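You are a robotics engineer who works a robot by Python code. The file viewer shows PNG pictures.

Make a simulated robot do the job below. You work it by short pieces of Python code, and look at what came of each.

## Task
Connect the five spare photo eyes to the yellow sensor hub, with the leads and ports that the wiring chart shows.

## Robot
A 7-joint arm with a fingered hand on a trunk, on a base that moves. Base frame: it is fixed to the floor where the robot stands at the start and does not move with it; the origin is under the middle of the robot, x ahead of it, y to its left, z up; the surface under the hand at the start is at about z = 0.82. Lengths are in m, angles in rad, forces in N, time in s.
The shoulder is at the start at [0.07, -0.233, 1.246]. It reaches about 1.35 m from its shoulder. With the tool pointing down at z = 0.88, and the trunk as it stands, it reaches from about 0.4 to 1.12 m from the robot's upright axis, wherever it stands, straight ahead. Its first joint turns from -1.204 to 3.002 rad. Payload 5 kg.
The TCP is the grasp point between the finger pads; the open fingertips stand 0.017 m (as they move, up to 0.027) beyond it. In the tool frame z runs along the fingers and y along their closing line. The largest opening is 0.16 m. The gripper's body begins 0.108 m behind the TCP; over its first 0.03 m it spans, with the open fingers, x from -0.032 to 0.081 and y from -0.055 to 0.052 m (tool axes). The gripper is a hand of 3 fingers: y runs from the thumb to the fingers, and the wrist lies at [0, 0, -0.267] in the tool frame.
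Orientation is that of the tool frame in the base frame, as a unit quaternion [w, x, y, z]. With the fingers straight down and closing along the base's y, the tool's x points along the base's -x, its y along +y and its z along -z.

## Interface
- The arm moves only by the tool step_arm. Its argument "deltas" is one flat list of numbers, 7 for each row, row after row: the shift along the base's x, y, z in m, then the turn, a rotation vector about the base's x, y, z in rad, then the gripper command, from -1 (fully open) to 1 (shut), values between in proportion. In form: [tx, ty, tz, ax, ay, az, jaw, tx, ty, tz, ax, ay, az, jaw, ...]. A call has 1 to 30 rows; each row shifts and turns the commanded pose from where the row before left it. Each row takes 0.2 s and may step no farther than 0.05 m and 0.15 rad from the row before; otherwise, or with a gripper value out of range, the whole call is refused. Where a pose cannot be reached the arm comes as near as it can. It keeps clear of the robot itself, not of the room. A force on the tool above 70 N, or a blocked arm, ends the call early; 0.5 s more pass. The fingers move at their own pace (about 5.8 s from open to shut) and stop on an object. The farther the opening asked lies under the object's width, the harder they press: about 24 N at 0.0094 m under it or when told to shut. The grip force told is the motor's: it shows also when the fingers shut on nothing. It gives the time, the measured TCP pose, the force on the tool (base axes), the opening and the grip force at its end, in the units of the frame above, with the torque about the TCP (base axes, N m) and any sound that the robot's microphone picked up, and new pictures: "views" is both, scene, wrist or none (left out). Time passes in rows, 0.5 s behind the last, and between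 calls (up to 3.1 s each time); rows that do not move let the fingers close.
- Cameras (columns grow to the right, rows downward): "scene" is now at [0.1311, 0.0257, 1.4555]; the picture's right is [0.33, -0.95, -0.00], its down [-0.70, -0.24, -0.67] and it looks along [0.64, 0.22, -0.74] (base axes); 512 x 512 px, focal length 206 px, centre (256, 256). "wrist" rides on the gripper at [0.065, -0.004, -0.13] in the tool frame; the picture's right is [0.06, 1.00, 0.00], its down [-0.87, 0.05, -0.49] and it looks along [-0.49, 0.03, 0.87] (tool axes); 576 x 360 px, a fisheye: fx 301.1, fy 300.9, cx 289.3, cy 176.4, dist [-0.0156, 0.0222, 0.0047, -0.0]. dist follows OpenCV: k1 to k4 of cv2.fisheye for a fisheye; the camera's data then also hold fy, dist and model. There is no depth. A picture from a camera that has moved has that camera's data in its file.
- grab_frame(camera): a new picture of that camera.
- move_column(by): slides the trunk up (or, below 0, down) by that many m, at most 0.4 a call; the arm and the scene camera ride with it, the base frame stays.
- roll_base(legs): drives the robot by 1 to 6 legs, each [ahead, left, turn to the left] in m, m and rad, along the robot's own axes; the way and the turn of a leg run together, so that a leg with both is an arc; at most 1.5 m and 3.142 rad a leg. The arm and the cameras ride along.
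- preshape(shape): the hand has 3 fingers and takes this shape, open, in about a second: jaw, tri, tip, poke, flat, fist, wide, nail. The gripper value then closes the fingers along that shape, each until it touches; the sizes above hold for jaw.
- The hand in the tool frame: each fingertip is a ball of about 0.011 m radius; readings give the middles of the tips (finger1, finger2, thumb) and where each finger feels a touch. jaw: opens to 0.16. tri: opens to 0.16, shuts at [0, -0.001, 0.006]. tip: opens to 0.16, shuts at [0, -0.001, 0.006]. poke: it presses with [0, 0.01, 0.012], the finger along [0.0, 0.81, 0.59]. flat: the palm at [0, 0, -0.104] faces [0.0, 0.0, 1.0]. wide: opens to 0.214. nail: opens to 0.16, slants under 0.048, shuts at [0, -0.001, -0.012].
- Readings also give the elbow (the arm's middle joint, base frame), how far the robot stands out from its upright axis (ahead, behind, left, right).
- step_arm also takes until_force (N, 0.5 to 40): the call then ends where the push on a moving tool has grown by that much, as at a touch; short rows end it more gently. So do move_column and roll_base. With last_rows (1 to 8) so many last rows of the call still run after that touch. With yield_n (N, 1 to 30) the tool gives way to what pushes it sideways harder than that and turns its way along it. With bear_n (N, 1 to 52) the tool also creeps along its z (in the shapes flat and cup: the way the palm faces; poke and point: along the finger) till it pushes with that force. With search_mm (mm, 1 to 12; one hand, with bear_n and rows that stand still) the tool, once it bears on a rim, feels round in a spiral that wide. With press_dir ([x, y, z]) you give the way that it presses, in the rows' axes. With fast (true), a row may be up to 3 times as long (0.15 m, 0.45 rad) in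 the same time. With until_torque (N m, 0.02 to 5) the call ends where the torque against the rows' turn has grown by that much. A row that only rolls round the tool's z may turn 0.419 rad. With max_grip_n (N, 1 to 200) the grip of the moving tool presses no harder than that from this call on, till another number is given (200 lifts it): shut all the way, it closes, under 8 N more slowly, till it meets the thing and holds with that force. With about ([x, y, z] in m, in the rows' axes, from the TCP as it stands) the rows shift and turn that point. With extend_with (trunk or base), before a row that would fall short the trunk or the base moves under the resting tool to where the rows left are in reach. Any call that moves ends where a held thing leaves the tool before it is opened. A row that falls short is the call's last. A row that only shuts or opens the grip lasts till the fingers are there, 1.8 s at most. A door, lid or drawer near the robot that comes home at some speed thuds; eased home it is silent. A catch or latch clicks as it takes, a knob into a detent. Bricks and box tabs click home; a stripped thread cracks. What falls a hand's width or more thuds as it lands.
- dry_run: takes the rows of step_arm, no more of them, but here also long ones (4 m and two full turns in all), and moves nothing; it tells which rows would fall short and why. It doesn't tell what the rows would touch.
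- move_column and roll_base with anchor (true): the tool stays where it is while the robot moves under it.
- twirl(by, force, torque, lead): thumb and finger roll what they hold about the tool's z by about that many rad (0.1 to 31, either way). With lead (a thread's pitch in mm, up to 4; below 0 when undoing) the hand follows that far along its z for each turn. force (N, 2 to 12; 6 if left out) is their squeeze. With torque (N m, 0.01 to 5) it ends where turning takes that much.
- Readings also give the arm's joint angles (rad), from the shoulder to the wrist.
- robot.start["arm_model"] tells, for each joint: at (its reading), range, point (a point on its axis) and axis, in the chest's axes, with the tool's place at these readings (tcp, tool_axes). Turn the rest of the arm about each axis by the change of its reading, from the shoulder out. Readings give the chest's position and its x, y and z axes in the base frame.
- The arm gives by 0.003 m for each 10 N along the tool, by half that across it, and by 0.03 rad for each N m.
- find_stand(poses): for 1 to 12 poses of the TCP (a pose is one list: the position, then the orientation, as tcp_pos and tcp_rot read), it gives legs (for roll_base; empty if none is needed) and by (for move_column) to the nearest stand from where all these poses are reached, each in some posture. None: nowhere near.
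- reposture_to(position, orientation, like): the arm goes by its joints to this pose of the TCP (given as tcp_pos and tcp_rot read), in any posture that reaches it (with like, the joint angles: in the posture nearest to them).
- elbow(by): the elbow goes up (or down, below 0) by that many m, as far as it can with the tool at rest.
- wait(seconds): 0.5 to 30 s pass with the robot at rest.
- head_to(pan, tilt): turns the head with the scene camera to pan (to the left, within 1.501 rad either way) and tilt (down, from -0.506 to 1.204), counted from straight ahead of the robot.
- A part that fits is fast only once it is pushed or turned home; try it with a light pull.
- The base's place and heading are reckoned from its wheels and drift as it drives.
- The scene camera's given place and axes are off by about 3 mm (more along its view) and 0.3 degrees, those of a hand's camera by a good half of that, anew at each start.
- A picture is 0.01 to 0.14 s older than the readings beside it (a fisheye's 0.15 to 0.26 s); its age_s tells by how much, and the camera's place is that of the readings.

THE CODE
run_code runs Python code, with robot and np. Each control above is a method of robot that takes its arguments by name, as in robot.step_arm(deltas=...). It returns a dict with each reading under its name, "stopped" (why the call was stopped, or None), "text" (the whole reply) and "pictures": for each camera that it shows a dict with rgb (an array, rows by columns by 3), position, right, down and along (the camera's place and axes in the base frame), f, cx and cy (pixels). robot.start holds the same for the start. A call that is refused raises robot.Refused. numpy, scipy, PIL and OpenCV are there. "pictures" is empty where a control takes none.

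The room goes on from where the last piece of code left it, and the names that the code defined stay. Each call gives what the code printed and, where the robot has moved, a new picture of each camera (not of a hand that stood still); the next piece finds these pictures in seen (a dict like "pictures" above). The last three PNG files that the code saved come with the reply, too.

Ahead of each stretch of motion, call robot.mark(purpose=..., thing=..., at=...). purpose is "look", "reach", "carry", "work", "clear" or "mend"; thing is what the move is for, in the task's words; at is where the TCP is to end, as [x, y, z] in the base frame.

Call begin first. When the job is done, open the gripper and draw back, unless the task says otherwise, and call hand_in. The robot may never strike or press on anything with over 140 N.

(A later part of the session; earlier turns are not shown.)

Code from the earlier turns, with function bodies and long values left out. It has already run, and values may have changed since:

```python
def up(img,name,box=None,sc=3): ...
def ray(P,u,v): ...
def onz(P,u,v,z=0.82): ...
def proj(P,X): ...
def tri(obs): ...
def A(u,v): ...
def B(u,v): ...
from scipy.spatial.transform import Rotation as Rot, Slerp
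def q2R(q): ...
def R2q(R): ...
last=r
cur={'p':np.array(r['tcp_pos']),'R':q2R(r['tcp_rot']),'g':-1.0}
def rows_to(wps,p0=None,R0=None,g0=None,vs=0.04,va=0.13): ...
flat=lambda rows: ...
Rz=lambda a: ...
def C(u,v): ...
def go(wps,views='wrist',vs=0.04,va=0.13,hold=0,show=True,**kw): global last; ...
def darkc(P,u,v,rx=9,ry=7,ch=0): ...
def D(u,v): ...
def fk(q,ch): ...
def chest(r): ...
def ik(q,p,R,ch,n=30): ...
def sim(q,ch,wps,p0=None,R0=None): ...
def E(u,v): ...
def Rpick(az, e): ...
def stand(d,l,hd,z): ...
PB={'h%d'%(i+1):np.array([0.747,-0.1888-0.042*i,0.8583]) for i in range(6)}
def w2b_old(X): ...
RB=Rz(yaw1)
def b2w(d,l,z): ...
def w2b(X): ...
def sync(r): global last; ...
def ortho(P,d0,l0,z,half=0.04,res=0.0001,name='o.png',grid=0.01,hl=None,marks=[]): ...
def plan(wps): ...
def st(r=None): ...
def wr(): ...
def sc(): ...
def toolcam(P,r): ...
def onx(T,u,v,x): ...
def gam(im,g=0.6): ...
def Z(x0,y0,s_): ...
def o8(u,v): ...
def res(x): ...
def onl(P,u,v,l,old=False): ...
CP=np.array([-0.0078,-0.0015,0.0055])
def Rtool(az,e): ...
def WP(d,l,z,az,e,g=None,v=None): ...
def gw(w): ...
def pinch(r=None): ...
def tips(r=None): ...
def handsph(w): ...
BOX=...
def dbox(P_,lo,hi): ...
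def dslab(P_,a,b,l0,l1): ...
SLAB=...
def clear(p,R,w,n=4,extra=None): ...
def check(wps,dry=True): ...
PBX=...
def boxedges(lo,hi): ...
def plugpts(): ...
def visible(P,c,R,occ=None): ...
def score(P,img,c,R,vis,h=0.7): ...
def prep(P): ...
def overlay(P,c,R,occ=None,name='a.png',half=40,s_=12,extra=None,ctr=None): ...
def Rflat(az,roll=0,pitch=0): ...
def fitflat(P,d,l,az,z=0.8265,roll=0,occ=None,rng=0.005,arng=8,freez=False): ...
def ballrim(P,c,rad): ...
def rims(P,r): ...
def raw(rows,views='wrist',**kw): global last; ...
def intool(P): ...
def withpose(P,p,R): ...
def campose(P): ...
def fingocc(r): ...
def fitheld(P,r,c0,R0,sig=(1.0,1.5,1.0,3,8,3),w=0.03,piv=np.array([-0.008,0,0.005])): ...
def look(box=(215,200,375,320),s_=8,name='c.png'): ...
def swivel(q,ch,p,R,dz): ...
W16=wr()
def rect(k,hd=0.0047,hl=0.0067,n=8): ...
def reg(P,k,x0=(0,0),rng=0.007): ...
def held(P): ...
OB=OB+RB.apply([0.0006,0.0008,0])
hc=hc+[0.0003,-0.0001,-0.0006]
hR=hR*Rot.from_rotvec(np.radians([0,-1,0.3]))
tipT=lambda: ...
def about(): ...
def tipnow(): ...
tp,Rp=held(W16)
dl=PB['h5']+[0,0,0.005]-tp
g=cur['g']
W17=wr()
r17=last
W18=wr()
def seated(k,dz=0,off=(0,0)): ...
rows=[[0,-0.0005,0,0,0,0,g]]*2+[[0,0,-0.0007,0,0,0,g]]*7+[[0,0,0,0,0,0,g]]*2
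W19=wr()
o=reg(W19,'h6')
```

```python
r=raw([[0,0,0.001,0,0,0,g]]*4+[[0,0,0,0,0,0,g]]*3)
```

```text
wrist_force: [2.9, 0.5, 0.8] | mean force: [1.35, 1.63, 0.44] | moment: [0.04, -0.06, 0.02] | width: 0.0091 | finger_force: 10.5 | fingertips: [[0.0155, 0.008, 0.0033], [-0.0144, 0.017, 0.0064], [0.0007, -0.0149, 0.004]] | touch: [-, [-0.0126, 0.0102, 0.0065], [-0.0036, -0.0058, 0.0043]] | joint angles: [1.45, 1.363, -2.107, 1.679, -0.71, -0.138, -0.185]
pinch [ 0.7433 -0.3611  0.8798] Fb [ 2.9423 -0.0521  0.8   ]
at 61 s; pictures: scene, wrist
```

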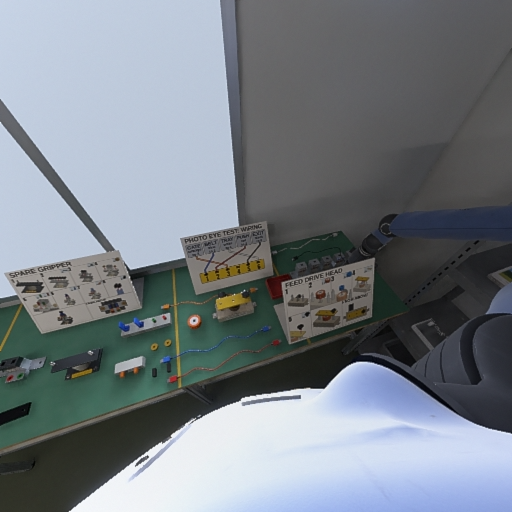

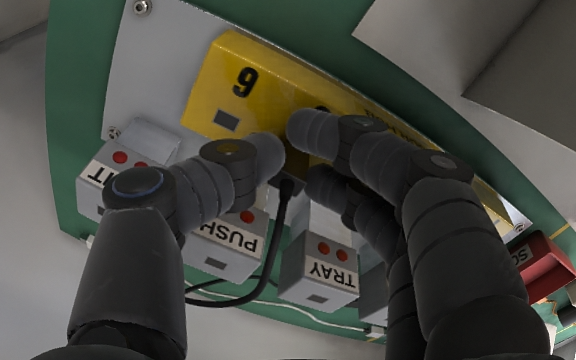

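```python
def check(wps,dry=True,minarm=0.02):
    rows,_,_,_=rows_to(wps,vs=0.015,va=0.08);p=cur['p'].copy();R=cur['R'];best={};q=np.array(last['joint angles']);ch=chest(last);em=0
    for r_ in rows:
        p=p+r_[:3];R=Rot.from_rotvec(r_[3:6])*R
        q,e=ik(q,p,R,ch);em=max(em,e);pts=np.array([w2b(x) for x in fk(q,ch)[2]])
        ex=np.array([(*(pts[a]*(1-t)+pts[b]*t),rr,nn) for a,b,rr,nn in((5,4,0.042,40),(4,3,0.052,41),(3,1,0.065,42)) for t in np.linspace(0,1,14)])
        for d,k,i in clear(p,R,max(0.012,(1-r_[6])*0.08),40,ex):
            if k not in best or d<best[k][0]:best[k]=(d,k,i)
    print('clear',sorted(best.values())[:6],'ik',round(em,3),np.round(q,2))
    ok=all(d>(minarm if i>=40 else (0.003 if i>=30 else -0.001)) for d,k,i in best.values())
    if dry:
        rows,_,_,_=rows_to([w[:3] for w in wps],vs=0.12,va=0.4);t=robot.dry_run(deltas=flat(rows[:30]))['text'].split('fingertips')[0].strip();print(t);ok&=t.startswith('every row')
    return ok
r=raw([[0.0004,0,0.0008,0,0,0,g]]*2+[[0,0,0,0,0,0,g]]*3)
if r['mean force'][2]<-1.5:
    robot.mark(purpose="clear", thing="black lead's plug in hub port 5", at=list(b2w(0.76,-0.36,1.0)))
    g=gw(0.026)
    r=raw([[0,0,-0.001,0,0,0,g],[0,0,0,0,0,0,g],[0,0,0,0,0,0,g]]+[[0,0,0.012,0,0,0,g]]*3,max_grip_n=11)
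    W20=wr();o=reg(W20,'h6');print(o);overlay(W20,*seated('h5',0,o),half=45,s_=9)
    P20=look((225,190,385,310))
```

```text
wrist_force: [0.7, 1.7, -1.8] | mean force: [0.03, 0.84, -2.22] | moment: [0.04, 0.02, -0.02] | width: 0.009 | finger_force: 9.6 | fingertips: [[0.0155, 0.008, 0.0033], [-0.0144, 0.017, 0.0064], [0.0007, -0.0149, 0.004]] | touch: [-, [-0.0117, 0.0102, 0.0064], [-0.0038, -0.0058, 0.0045]] | joint angles: [1.45, 1.361, -2.107, 1.681, -0.714, -0.14, -0.183]
pinch [ 0.7436 -0.3608  0.8802] Fb [ 1.0061  1.5388 -1.8   ]
wrist_force: [0.6, 0.1, -0.4] | moment: [-0.01, -0.02, 0.04] | width: 0.027 | finger_force: 0.2 | fingertips: [[0.0149, 0.0237, 0.0055], [-0.0146, 0.0243, 0.0055], [-0.0004, -0.0255, 0.0052]] | joint angles: [1.489, 1.398, -2.068, 1.719, -0.791, -0.143, -0.182]
pinch [ 0.7431 -0.3597  0.9142] Fb [ 0.6081 -0.0142 -0.4   ]
[ 0.0002 -0.0012  7.8583]
at 64 s; pictures: scene, wrist, a.png, c.png
```

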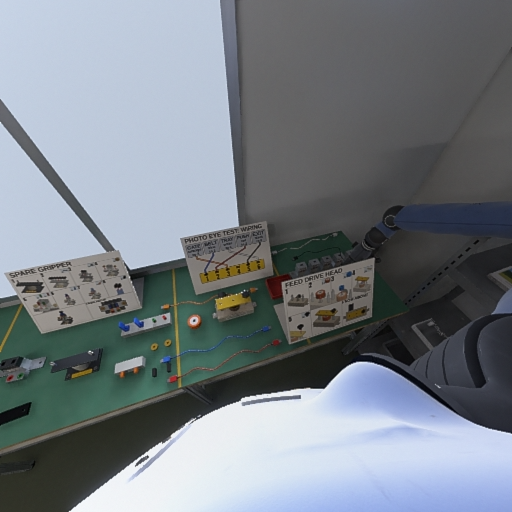

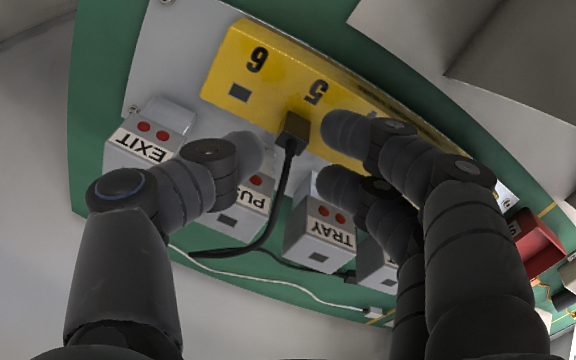

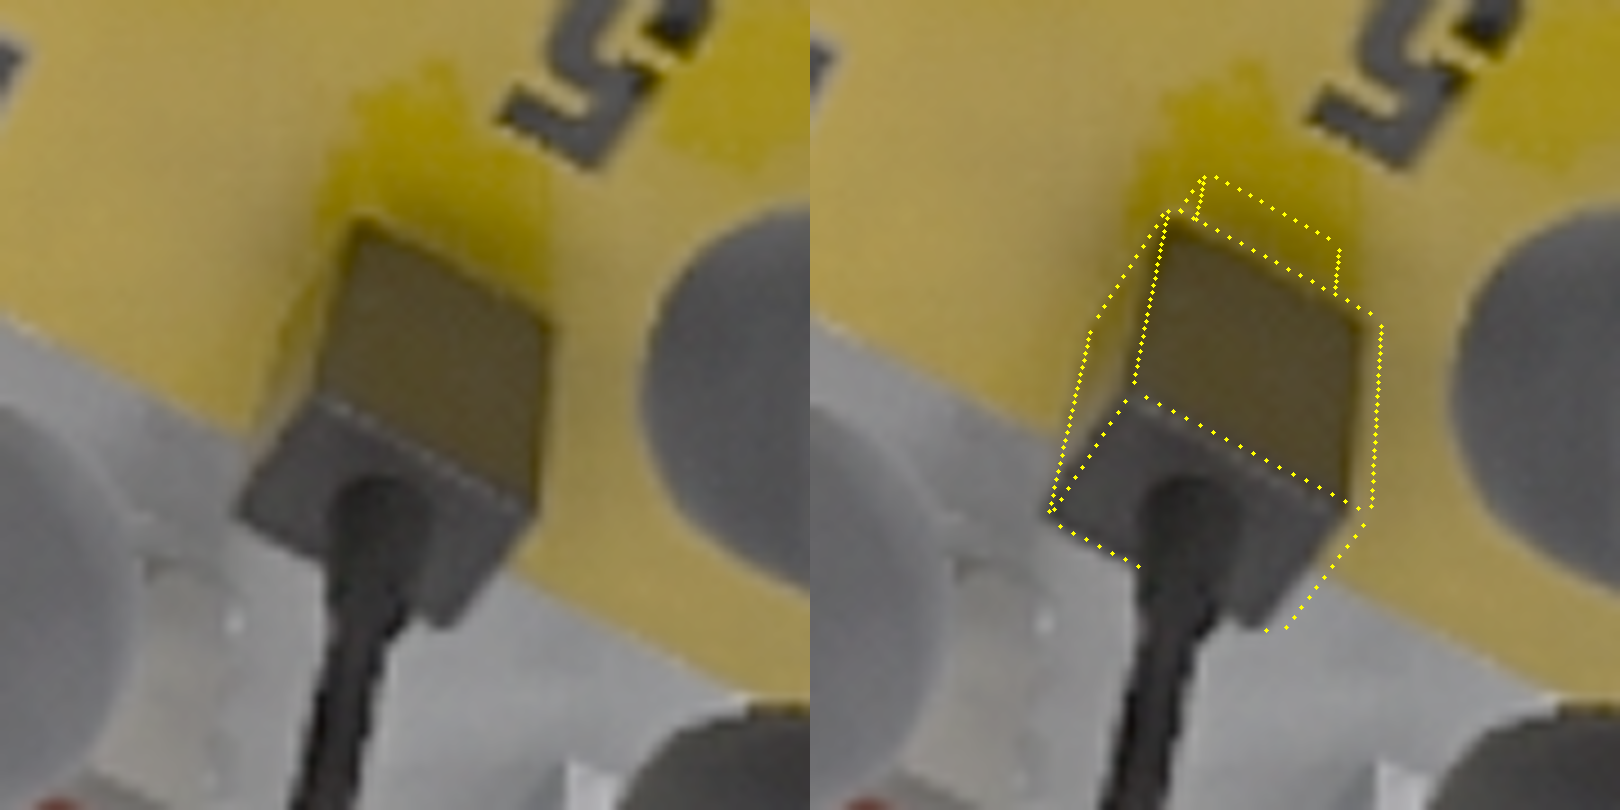

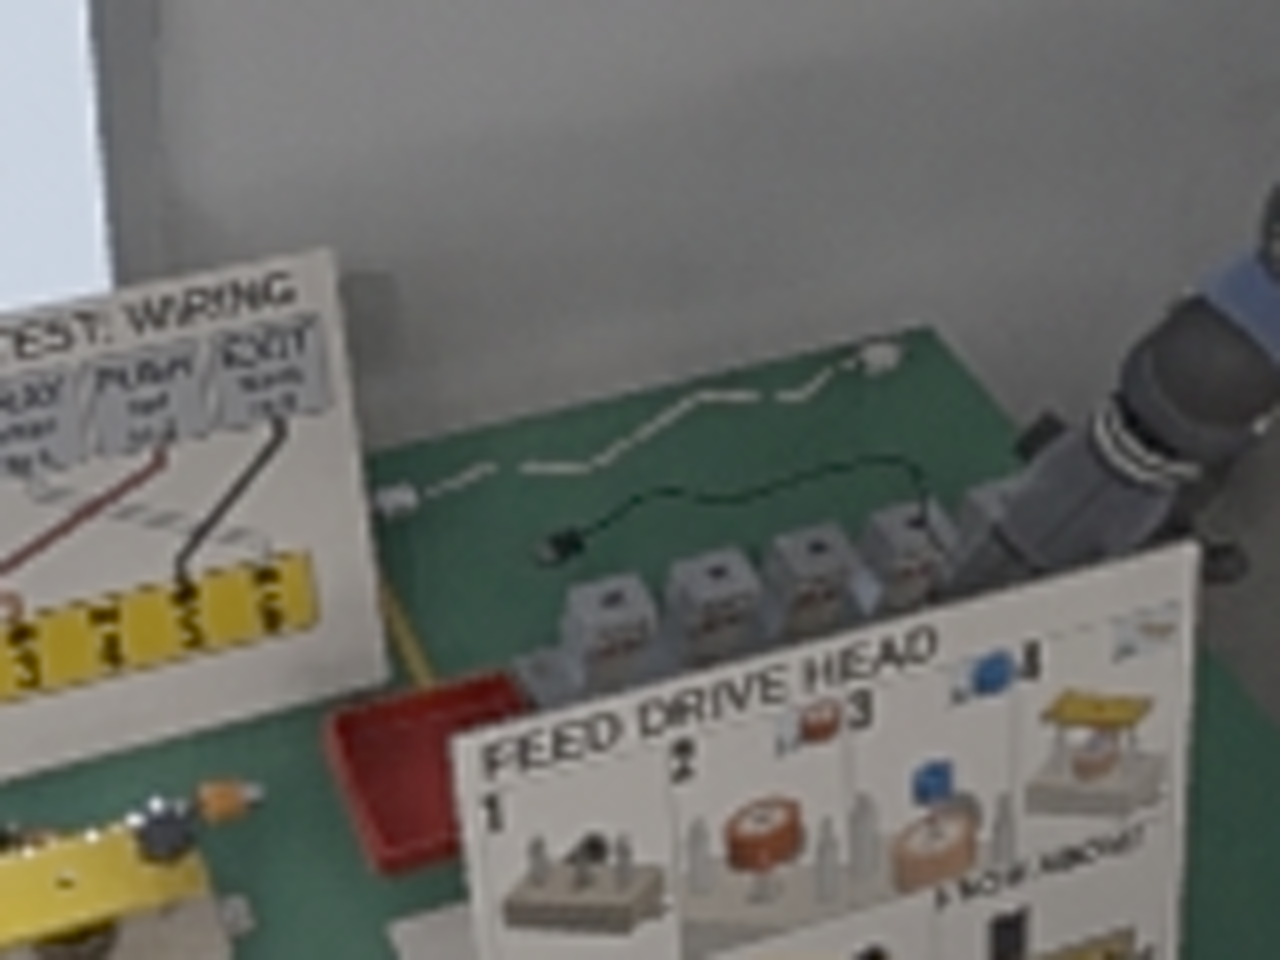

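```python
PBX[0][0][1]=-0.0086;PBX[0][1][1]=0.0086;PP,PD=plugpts()
zc=Z(225,190,8);print(w2b(onz(P20,*zc(566,543),0.828)))
wps=[WP(0.75,-0.355,1.0,180,100,None,0.03),WP(0.87,-0.28,1.05,135,70),WP(0.935,-0.19,0.99,97,42,None,0.03)]
if check(wps):
    robot.mark(purpose="reach", thing="black lead's free plug", at=list(b2w(0.93,-0.165,0.84)))
    r=go(wps,hold=1);st()
    W21=wr();r21=last;P21=look((225,190,385,310));up(gam(W21['rgb']),'b.png',None,2.5)
```

```text
[ 0.9281 -0.165   0.828 ]
clear [(0.0174, 'board', 33), (0.0468, 'wall', 41), (0.0506, 'PUSH', 0), (0.0572, 'TRAY', 20), (0.0603, 'EXIT', 0), (0.0641, 'gus2', 11)] ik 0.0 [ 1.3   0.8  -1.71  0.72 -1.41  0.93  0.9 ]
every row is in reach
stop: None | tcp [ 0.9595 -0.0066  0.9997] err [ 0.0006 -0.0022  0.0002] rerr [0.0051 0.0039 0.0048] F [0.3, -0.8, -0.1] M [-0.03, -0.01, 0.0] w 0.0271 ff 0.0 q [1.375, 0.848, -1.894, 0.841, -1.215, 1.04, 1.058]
    ['fingertips: [[0.0149, 0.0237, 0.0055], [-0.0146, 0.0243, 0.0055], [-0.0004, -0.0255, 0.0052]]', 'elbow: [0.6286, -0.1964, 1.4541]', "joints allow a turn about the tool's z of: [2.094, -4.887]"]
bench tcp [ 0.9335 -0.1914  0.9997] elbow [ 0.5729 -0.3159  1.4541] chest z 1.5371
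at 68 s; pictures: scene, wrist, c.png, b.png
```

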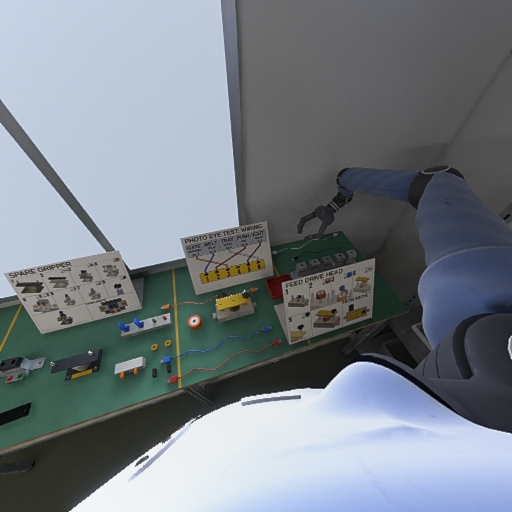

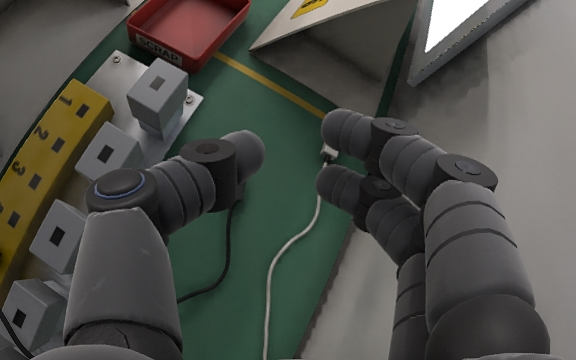

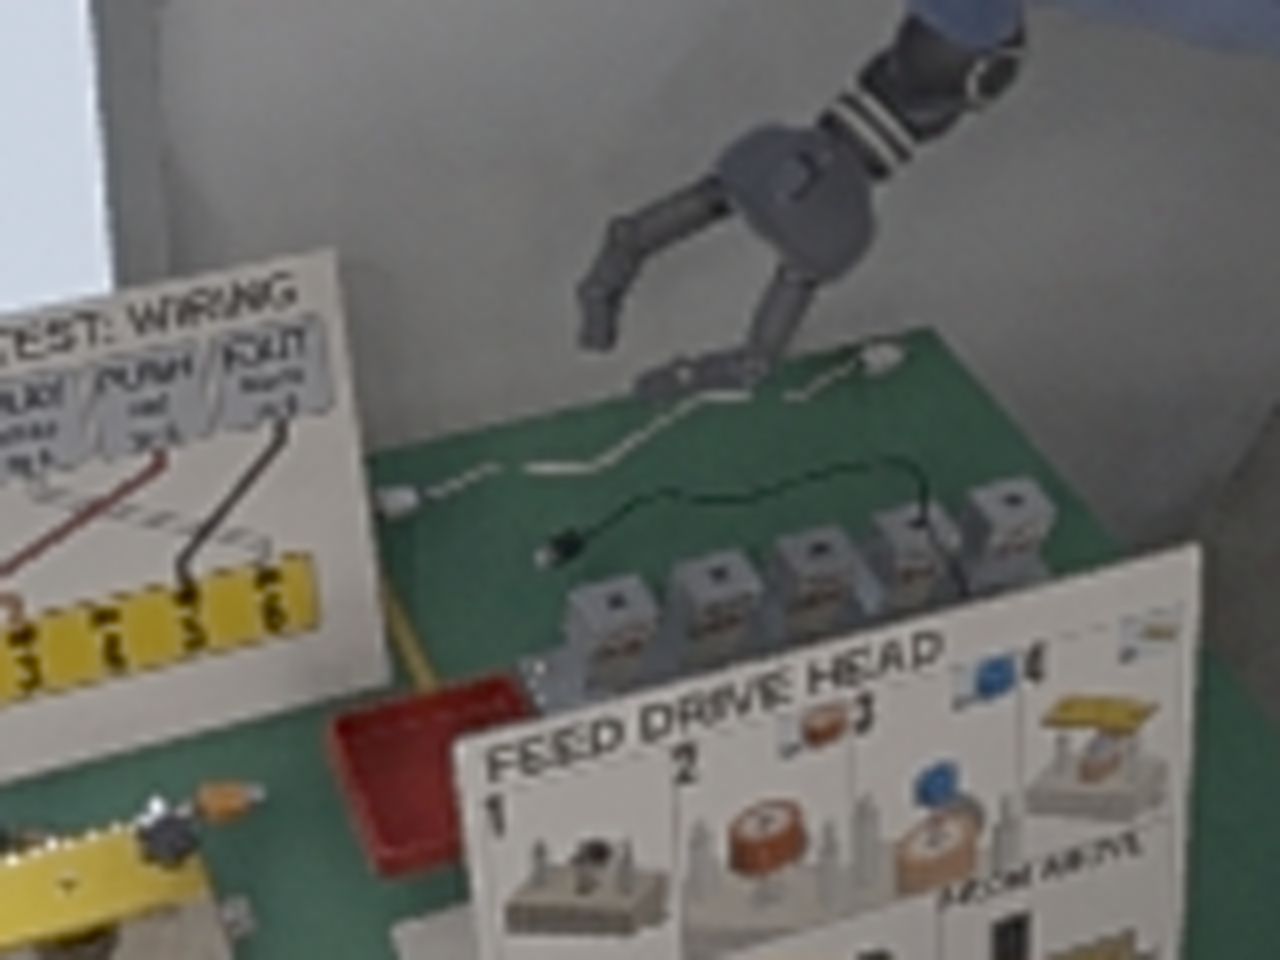

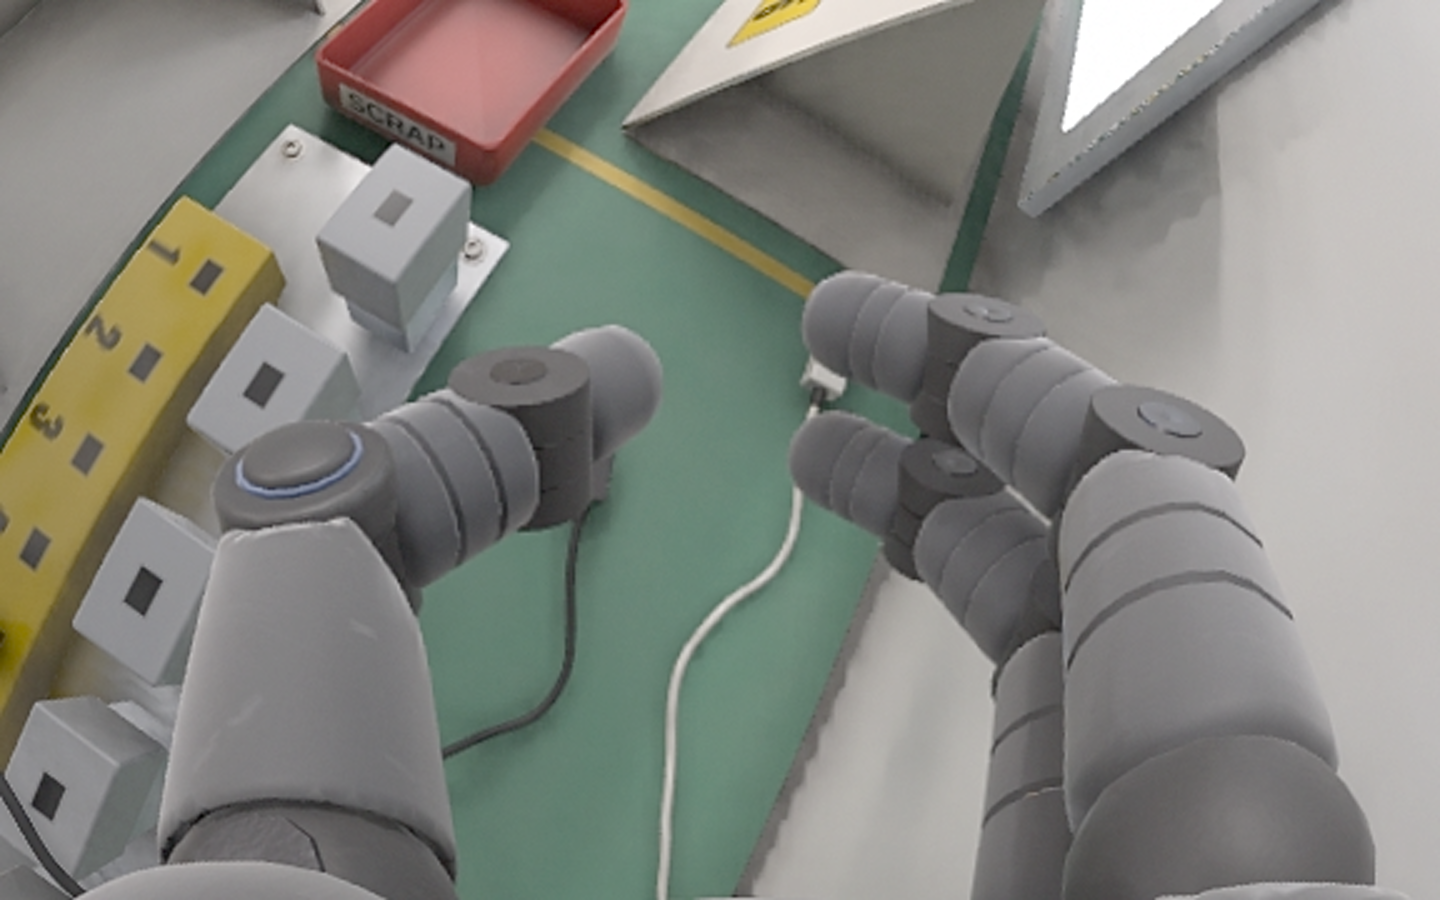

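```python
print([(k,reg(W21,k)) for k in('GATE','BELT','TRAY','h1','h3')])
print(w2b(onz(W21,*B(613,457),0.822)),w2b(onz(W21,*B(606,500),0.822)),w2b(onz(W21,*B(582,515),0.826)),w2b(onz(W21,*B(573,560),0.828)))
ortho(W21,0.93,-0.17,0.828,name='a.png',half=0.05)
print(w2b(onz(P21,*zc(543,555),0.828)),w2b(onz(P21,*zc(600,527),0.828)))
for az in (100,110):
  for e in (25,30):
    print(az,e);check([WP(0.93,-0.18,0.87,az,e),WP(0.927,-0.168,0.834,az,e)])
```

```text
[('GATE', array([-0.0003,  0.001 ,  5.7635])), ('BELT', array([0.0001, 0.0004, 7.5322])), ('TRAY', array([0.0004, 0.    , 7.9804])), ('h1', array([-0.0001,  0.0007,  6.7327])), ('h3', array([0.0003, 0.0003, 5.9234]))]
[ 0.9309 -0.1551  0.822 ] [ 0.937  -0.1733  0.822 ] [ 0.9307 -0.185   0.826 ] [ 0.9359 -0.2039  0.828 ]
[ 0.9241 -0.1436  0.828 ] [ 0.9364 -0.1948  0.828 ]
100 25
clear [(0.0002, 'table', 0), (0.0314, 'BELT', 1), (0.0327, 'board', 41), (0.0386, 'TRAY', 1), (0.0516, 'wall', 41), (0.0534, 'GATE', 1)] ik 0.005 [ 0.96  0.51 -2.05  0.1   0.    1.81  1.9 ]
would fall short: row 3 (row 3: the arm is stretched; short by 0.016 m and 0.0 rad; the last pose is in reach with the trunk moved by -0.05 m; with extend_with the robot looks for a place from which the rows are in reach)
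100 30
clear [(0.0004, 'table', 0), (0.0312, 'BELT', 1), (0.0389, 'TRAY', 1), (0.0525, 'wall', 41), (0.0532, 'GATE', 1), (0.0654, 'PUSH', 30)] ik 0.0 [ 1.05  0.5  -2.22  0.18 -0.57  1.72  1.36]
every row is in reach
110 25
clear [(0.0002, 'table', 0), (0.0282, 'wall', 32), (0.0441, 'BELT', 1), (0.0466, 'TRAY', 1), (0.0571, 'board', 41), (0.0572, 'GATE', 0)] ik 0.031 [ 1.02  0.54 -2.17  0.21  0.12  1.85  1.93]
would fall short: row 2, 3 (row 2: the arm is stretched; short by 0.018 m and 0.052 rad; the last pose is in reach with the trunk moved by -0.1 m; with extend_with the robot looks for a place from which the rows are in reach)
110 30
clear [(0.0004, 'table', 0), (0.0303, 'wall', 40), (0.0436, 'BELT', 1), (0.0472, 'TRAY', 1), (0.0572, 'GATE', 0), (0.0615, 'board', 41)] ik 0.015 [ 1.08  0.54 -2.29  0.29 -0.08  1.73  1.73]
would fall short: row 3 (row 3: the arm is stretched; short by 0.039 m and 0.0 rad; the last pose is in reach with the trunk moved by -0.05 m; with extend_with the robot looks for a place from which the rows are in reach)
at 68 s; pictures: scene, wrist, a.png
```

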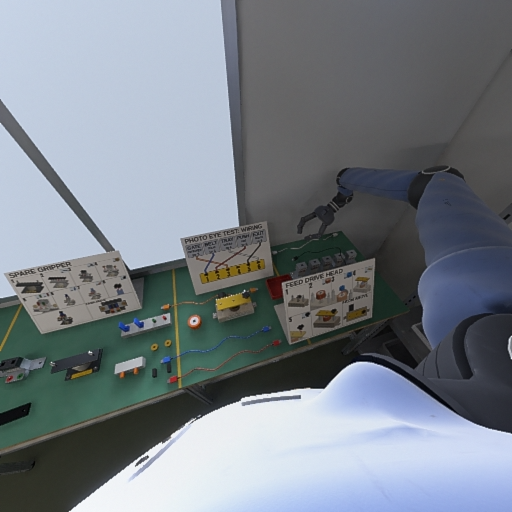

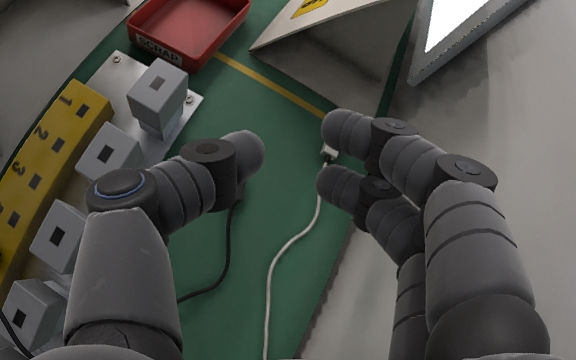

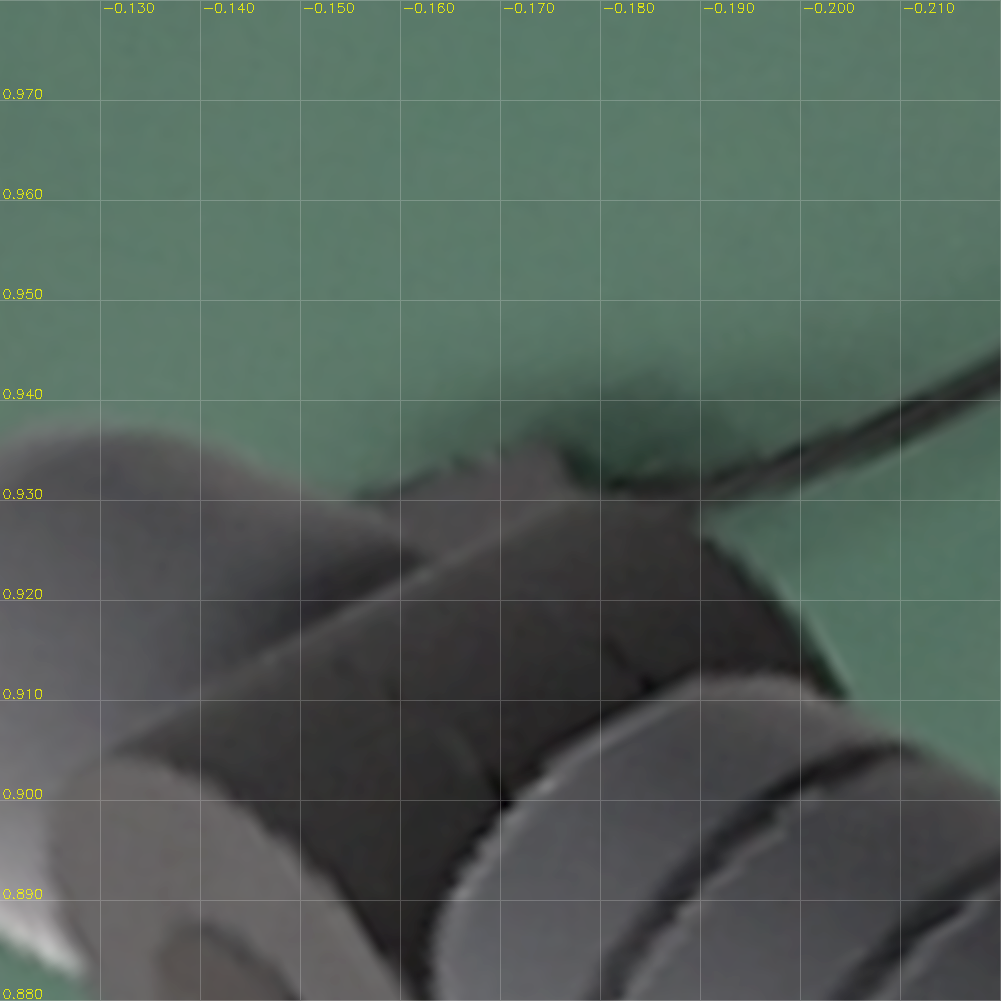

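```python
def armclear(q,ch):
    pts=np.array([w2b(x) for x in fk(q,ch)[2]]);ex=np.array([(*(pts[a]*(1-t)+pts[b]*t),rr,nn) for a,b,rr,nn in((5,4,0.042,40),(4,3,0.052,41),(3,1,0.065,42)) for t in np.linspace(0,1,20)])
    return np.round([(dslab(ex[:,:3],*SLAB['board'])-ex[:,3]).min(),(1.08-ex[:,0]-ex[:,3]).min(),(dbox(ex[:,:3],*BOX['rack'])-ex[:,3]).min()],3)
for dz,dx in ((-0.06,0),(-0.1,0),(-0.14,0),(-0.06,0.04)):
    c=chest(last);sh=RB.apply([dx,0,dz]);c=(c[0]+sh,c[1]);print(dz,dx)
    for n,w in [('blk',WP(0.925,-0.171,0.833,106,28)),('whL',WP(1.0,-0.068,0.833,90,20)),('whL28',WP(1.0,-0.068,0.833,90,28)),('EXIT',WP(0.81,-0.444,0.925,180,112))]:
        q,e=sim(np.array(last['joint angles']),c,[w])[-1];q2=swivel(q,c,w[0],w[1],0.2)
        print('  ',n,round(e,3),np.round(q,2),armclear(q,c),'up',np.round(q2,2),armclear(q2,c))
```

```text
-0.06 0
   blk 0.0 [ 1.15  0.51 -2.39  0.25 -0.69  1.84  1.2 ] [0.075 0.049 0.39 ] up [ 1.2   0.66 -2.28  0.52 -0.19  1.64  1.7 ] [0.085 0.049 0.318]
   whL 0.0 [ 1.1   0.49 -1.93  0.27 -0.81  1.62  1.33] [0.066 0.04  0.41 ] up [ 1.1   0.65 -1.88  0.58 -0.26  1.44  1.85] [0.056 0.04  0.325]
   whL28 0.0 [ 1.15  0.57 -1.83  0.46 -0.99  1.32  1.22] [0.097 0.033 0.368] up [ 1.21  0.71 -2.09  0.76  0.02  1.27  2.1 ] [0.082 0.04  0.295]
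   EXIT 0.0 [ 1.72  1.44 -2.22  1.61 -0.69 -0.07 -0.24] [0.093 0.337 0.077] up [ 1.96  1.4  -2.52  1.62 -0.63 -0.04 -0.2 ] [0.093 0.337 0.08 ]
-0.1 0
   blk 0.0 [ 1.26  0.56 -2.42  0.42 -0.86  1.78  1.06] [0.091 0.046 0.366] up [ 1.31  0.72 -2.32  0.67 -0.22  1.59  1.7 ] [0.089 0.049 0.289]
   whL 0.0 [ 1.16  0.57 -1.87  0.43 -0.98  1.51  1.21] [0.065 0.033 0.371] up [ 1.16  0.73 -1.91  0.74 -0.17  1.38  1.96] [0.046 0.04  0.286]
   whL28 0.0 [ 1.18  0.65 -1.72  0.6  -1.07  1.21  1.21] [0.082 0.032 0.329] up [ 1.29  0.75 -2.19  0.87  0.16  1.23  2.25] [0.076 0.04  0.274]
   EXIT 0.0 [ 1.79  1.47 -2.2   1.64 -0.78 -0.07 -0.24] [0.093 0.337 0.074] up [ 2.07  1.44 -2.53  1.65 -0.73 -0.05 -0.21] [0.093 0.337 0.075]
-0.14 0
   blk 0.0 [ 1.35  0.6  -2.44  0.54 -0.96  1.74  0.99] [0.097 0.038 0.346] up [ 1.4   0.76 -2.36  0.78 -0.22  1.56  1.72] [0.086 0.049 0.268]
   whL 0.0 [ 1.2   0.64 -1.78  0.55 -1.08  1.41  1.17] [0.053 0.029 0.335] up [ 1.23  0.79 -1.98  0.85 -0.01  1.34  2.13] [0.033 0.04  0.26 ]
   whL28 0.0 [ 1.21  0.72 -1.65  0.72 -1.1   1.13  1.23] [0.063 0.034 0.297] up [ 1.38  0.78 -2.29  0.94  0.29  1.2   2.38] [0.07  0.04  0.261]
   EXIT 0.0 [ 1.86  1.5  -2.18  1.67 -0.88 -0.07 -0.24] [0.093 0.337 0.071] up [ 2.18  1.47 -2.53  1.67 -0.83 -0.05 -0.22] [0.093 0.337 0.073]
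-0.06 0.04
   blk 0.0 [ 1.23  0.6  -2.36  0.5  -0.93  1.69  0.96] [0.124 0.035 0.354] up [ 1.27  0.76 -2.32  0.75 -0.18  1.52  1.69] [0.113 0.049 0.277]
   whL 0.0 [ 1.09  0.63 -1.76  0.53 -1.    1.4   1.17] [0.086 0.028 0.344] up [ 1.11  0.77 -1.94  0.81 -0.04  1.33  2.02] [0.065 0.04  0.273]
   whL28 0.0 [ 1.1   0.72 -1.62  0.72 -1.03  1.11  1.22] [0.096 0.033 0.3  ] up [ 1.26  0.77 -2.25  0.92  0.28  1.18  2.29] [0.098 0.04  0.27 ]
   EXIT 0.0 [ 1.7   1.52 -2.19  1.68 -0.71 -0.1  -0.27] [0.093 0.337 0.07 ] up [ 2.01  1.5  -2.52  1.68 -0.67 -0.09 -0.25] [0.093 0.337 0.071]
at 68 s; pictures: none, as the robot has not moved
```

```python
r=robot.move_column(by=-0.09);sync(r);st();print(r['stopped'],[l for l in r['text'].split('\n') if 'lean' in l or 'heard' in l])
wps=[WP(0.924,-0.181,0.865,106,29,None,0.012)]
if check(wps):
    r=go(wps,hold=1,va=0.06);st()
    W22=wr();r22=last;P22=look((225,170,385,290));up(gam(W22['rgb']),'b.png',None,2.5)
    f1=fitflat(W22,0.923,-0.165,106);print(f1);overlay(W22,b2w(*f1[:3]),Rflat(f1[3]),half=40,s_=10)
```

```text
bench tcp [ 0.9355 -0.1913  0.911 ] elbow [ 0.5739 -0.3126  1.3574] chest z 1.4458
None []
clear [(0.0313, 'table', 0), (0.0367, 'BELT', 1), (0.0382, 'TRAY', 1), (0.0393, 'wall', 41), (0.0564, 'GATE', 0), (0.0752, 'PUSH', 30)] ik 0.0 [ 1.32  0.59 -2.44  0.49 -0.91  1.75  1.02]
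every row is in reach
stop: None | tcp [ 0.9461 -0.0002  0.8738] err [-0.0012 -0.0004 -0.0007] rerr [-0.0083  0.0009 -0.0015] F [0.1, -0.4, 0.5] M [0.04, 0.03, 0.02] w 0.0271 ff 0.0 q [1.346, 0.63, -2.407, 0.562, -0.902, 1.684, 1.045]
    ['fingertips: [[0.0149, 0.0237, 0.0055], [-0.0146, 0.0243, 0.0055], [-0.0004, -0.0255, 0.0052]]', 'elbow: [0.6734, -0.0975, 1.314]', "joints allow a turn about the tool's z of: [2.094, -5.934]"]
bench tcp [ 0.9215 -0.1826  0.8738] elbow [ 0.6354 -0.2271  1.314 ] chest z 1.4469
[  0.9208  -0.1691   0.8265 107.2439   5.2275]
at 71 s; pictures: scene, wrist, c.png, b.png, a.png
```

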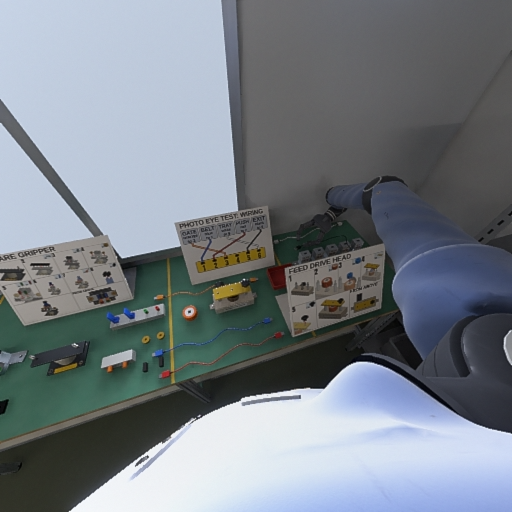

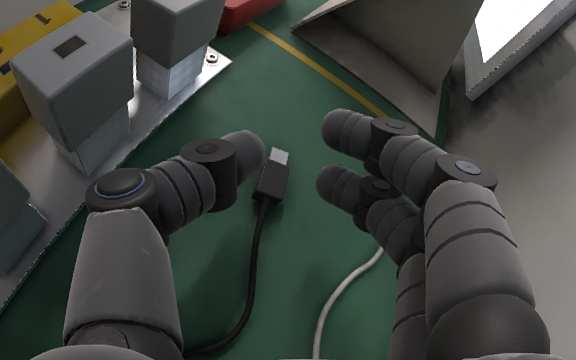

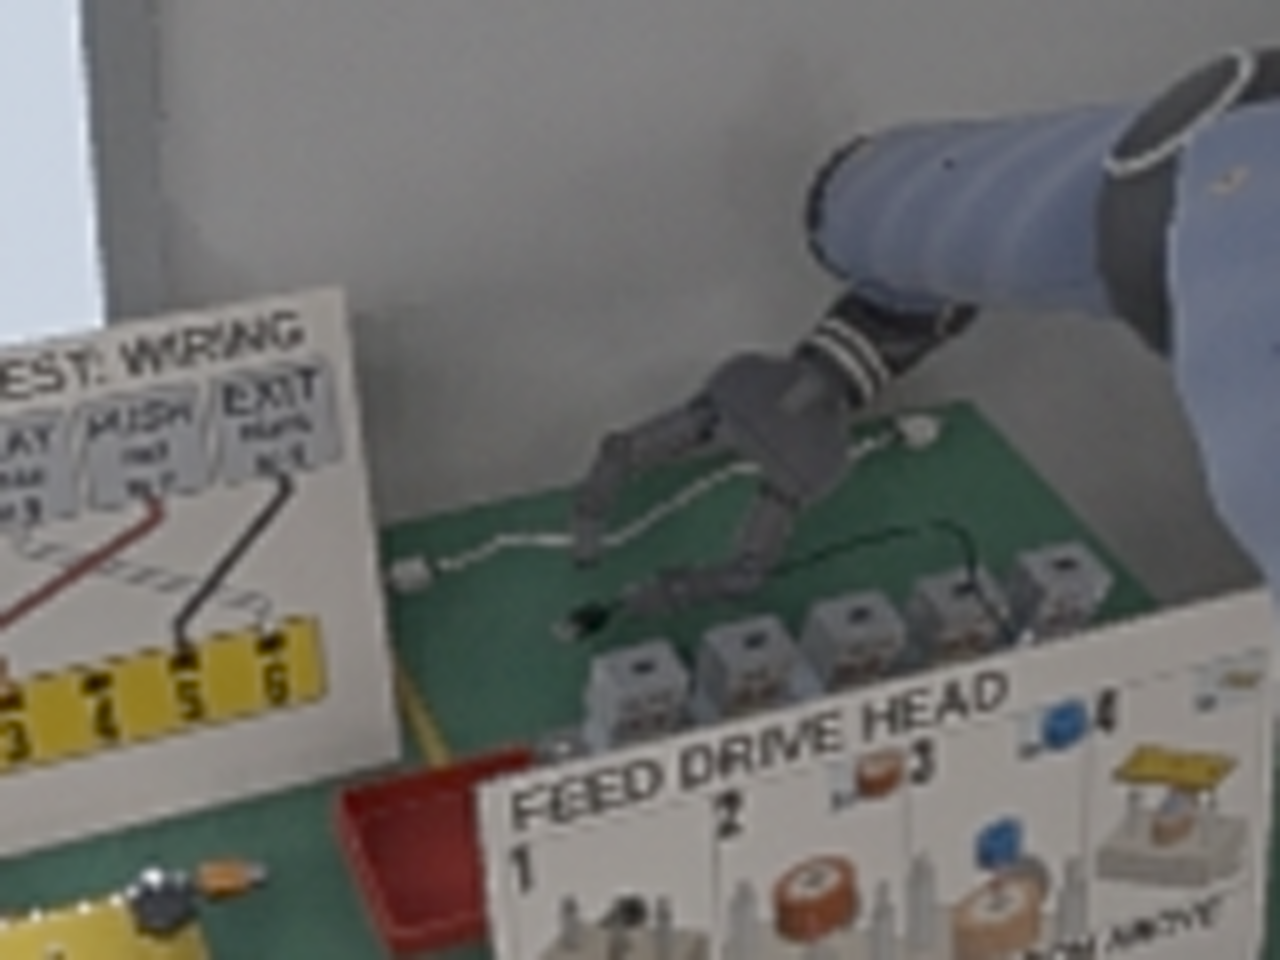

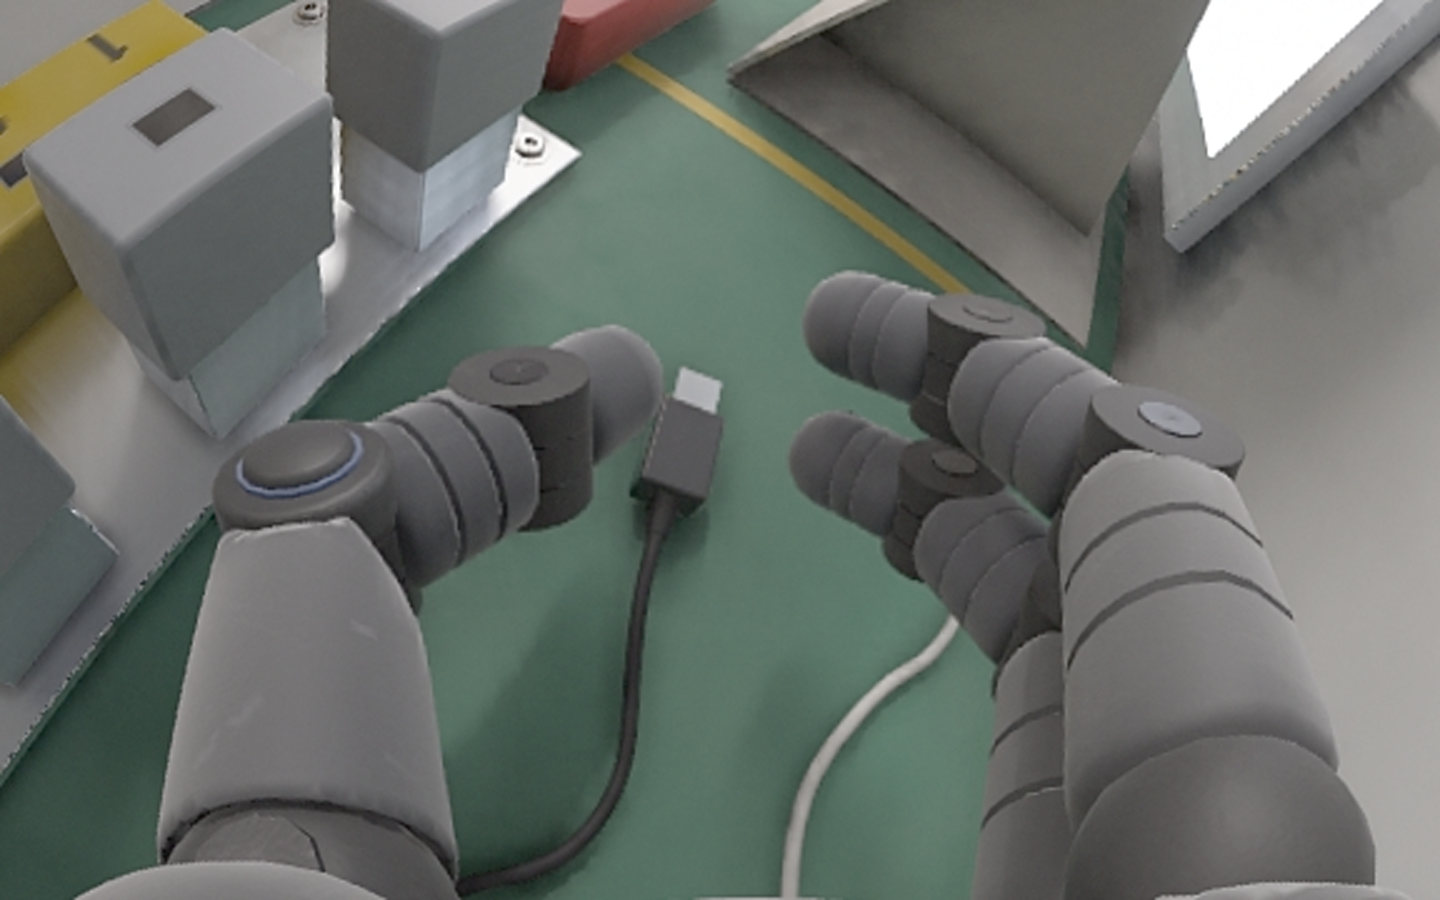

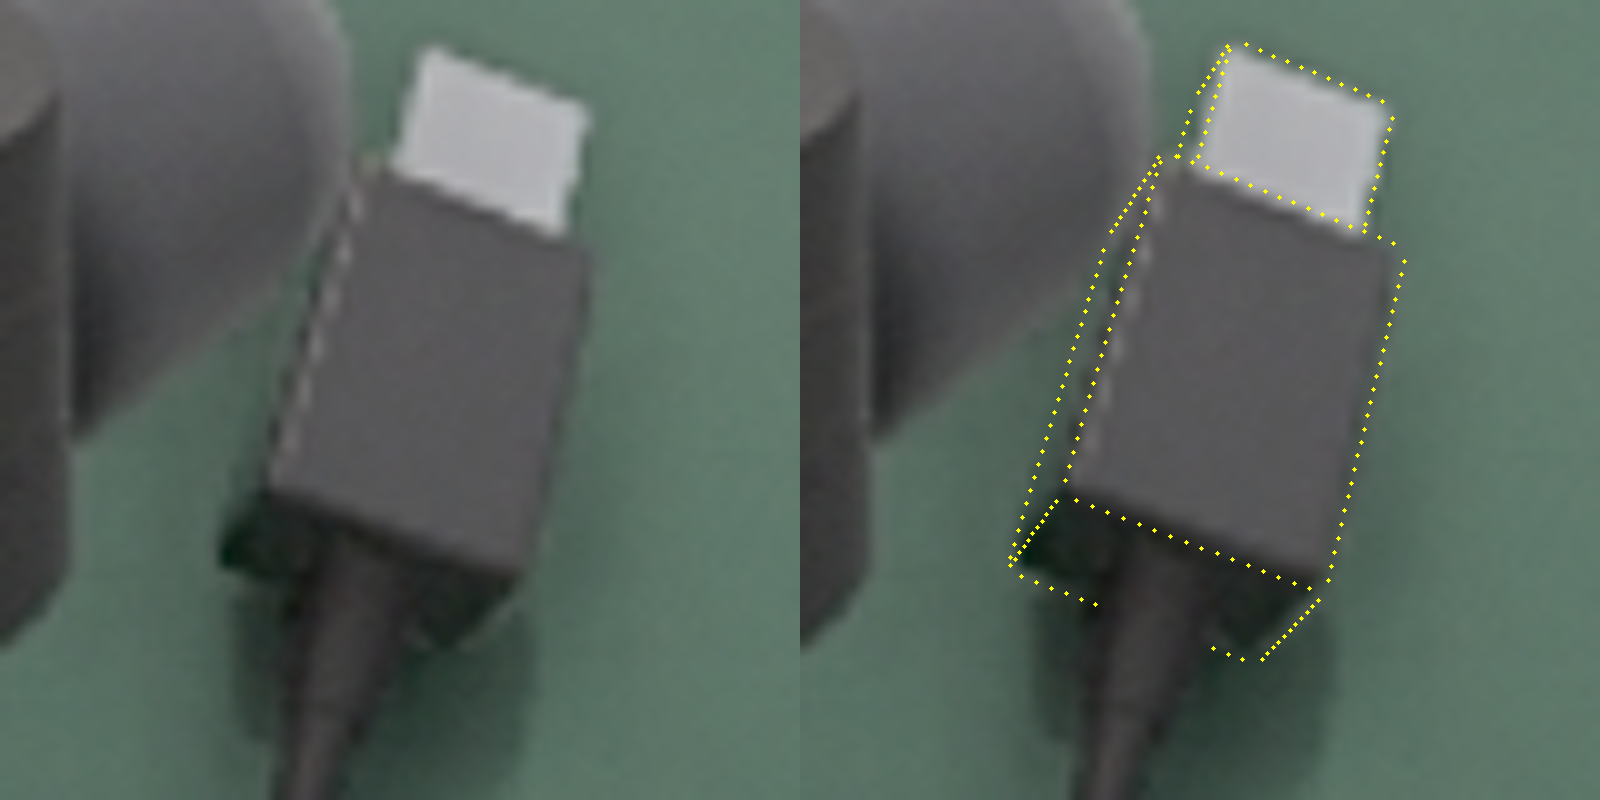

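```python
def usecam(P):
    cur['p'],cur['R']=campose(P)
def descend(P,f1,e,back=0.0068,g=None):
    usecam(P);a=np.radians(f1[3]);d=f1[0]-back*np.cos(a);l=f1[1]-back*np.sin(a)
    wps=[WP(d,l,0.847,f1[3],e,g,0.01),WP(d,l,0.837,f1[3],e,None,0.004)]
    assert check(wps)
    r=go(wps+[WP(d,l,0.828,f1[3],e,None,0.001)],until_force=2.5,va=0.05);print(pinch(),tips());return r
def grip(side=0,az=0,n=12,dz=-0.0022):
    a=np.radians(az);sx,sy=-side*np.sin(a),side*np.cos(a)
    r=raw([[sx,sy,dz*0.45,0,0,0,gw(0.021)],[0,0,dz*0.55,0,0,0,gw(0.016)],[0,0,0,0,0,0,gw(0.016)],[0,0,0,0,0,0,1],[0,0,0,0,0,0,1]],max_grip_n=n);print(tips());return r
f1=fitflat(W22,0.921,-0.169,107,z=0.8255,rng=0.002,arng=3);print(f1)
r=descend(W22,f1,29)
W23=wr();r23=last;f1=fitflat(W23,*f1[[0,1,3]],z=0.8255,rng=0.003,arng=4);usecam(W23);print(f1,w2b(cur['p']+cur['R'].apply(CP)))
overlay(W23,b2w(*f1[:3]),Rflat(f1[3]),half=60,s_=7)
```

```text
[  0.9208  -0.1684   0.8255 107.1788   5.3795]
clear [(0.0033, 'table', 0), (0.0358, 'BELT', 1), (0.0386, 'TRAY', 1), (0.0468, 'wall', 41), (0.0538, 'GATE', 0), (0.0744, 'PUSH', 30)] ik 0.0 [ 1.27  0.57 -2.42  0.44 -0.8   1.75  1.1 ]
every row is in reach
stop: stopped in row 11: the force on the tool changed by as much as was asked; the commanded pose now lies on the row's line, as far along as the tool got | tcp [0.9439 0.0076 0.8437] err [-0.0011  0.0017  0.0062] rerr [ 0.0016  0.0013 -0.0071] F [-0.2, 1.0, 1.2] M [-0.04, 0.04, 0.03] w 0.0263 ff 0.0 q [1.295, 0.63, -2.367, 0.548, -0.703, 1.665, 1.215]
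    ['fingertips: [[0.0149, 0.0237, 0.0055], [-0.0146, 0.0243, 0.0055], [-0.0004, -0.0255, 0.0052]]', 'touch: [-, -, [-0.0069, -0.0279, 0.0192]]', 'elbow: [0.6687, -0.0957, 1.2943]', "joints allow a turn about the tool's z of: [1.92, -5.76]", "stopped in row 11: the force on the tool changed by as much as was asked; the commanded pose now lies on the row's line, as far along as the tool got"]
[ 0.922  -0.1731  0.8342] [[ 0.9318 -0.1547  0.861 ]
 [ 0.9468 -0.1638  0.8374]
 [ 0.8985 -0.1816  0.8323]]
[  0.924   -0.1667   0.8255 106.4977   5.6404] [ 0.9228 -0.1741  0.8351]
at 74 s; pictures: scene, wrist, a.png
```

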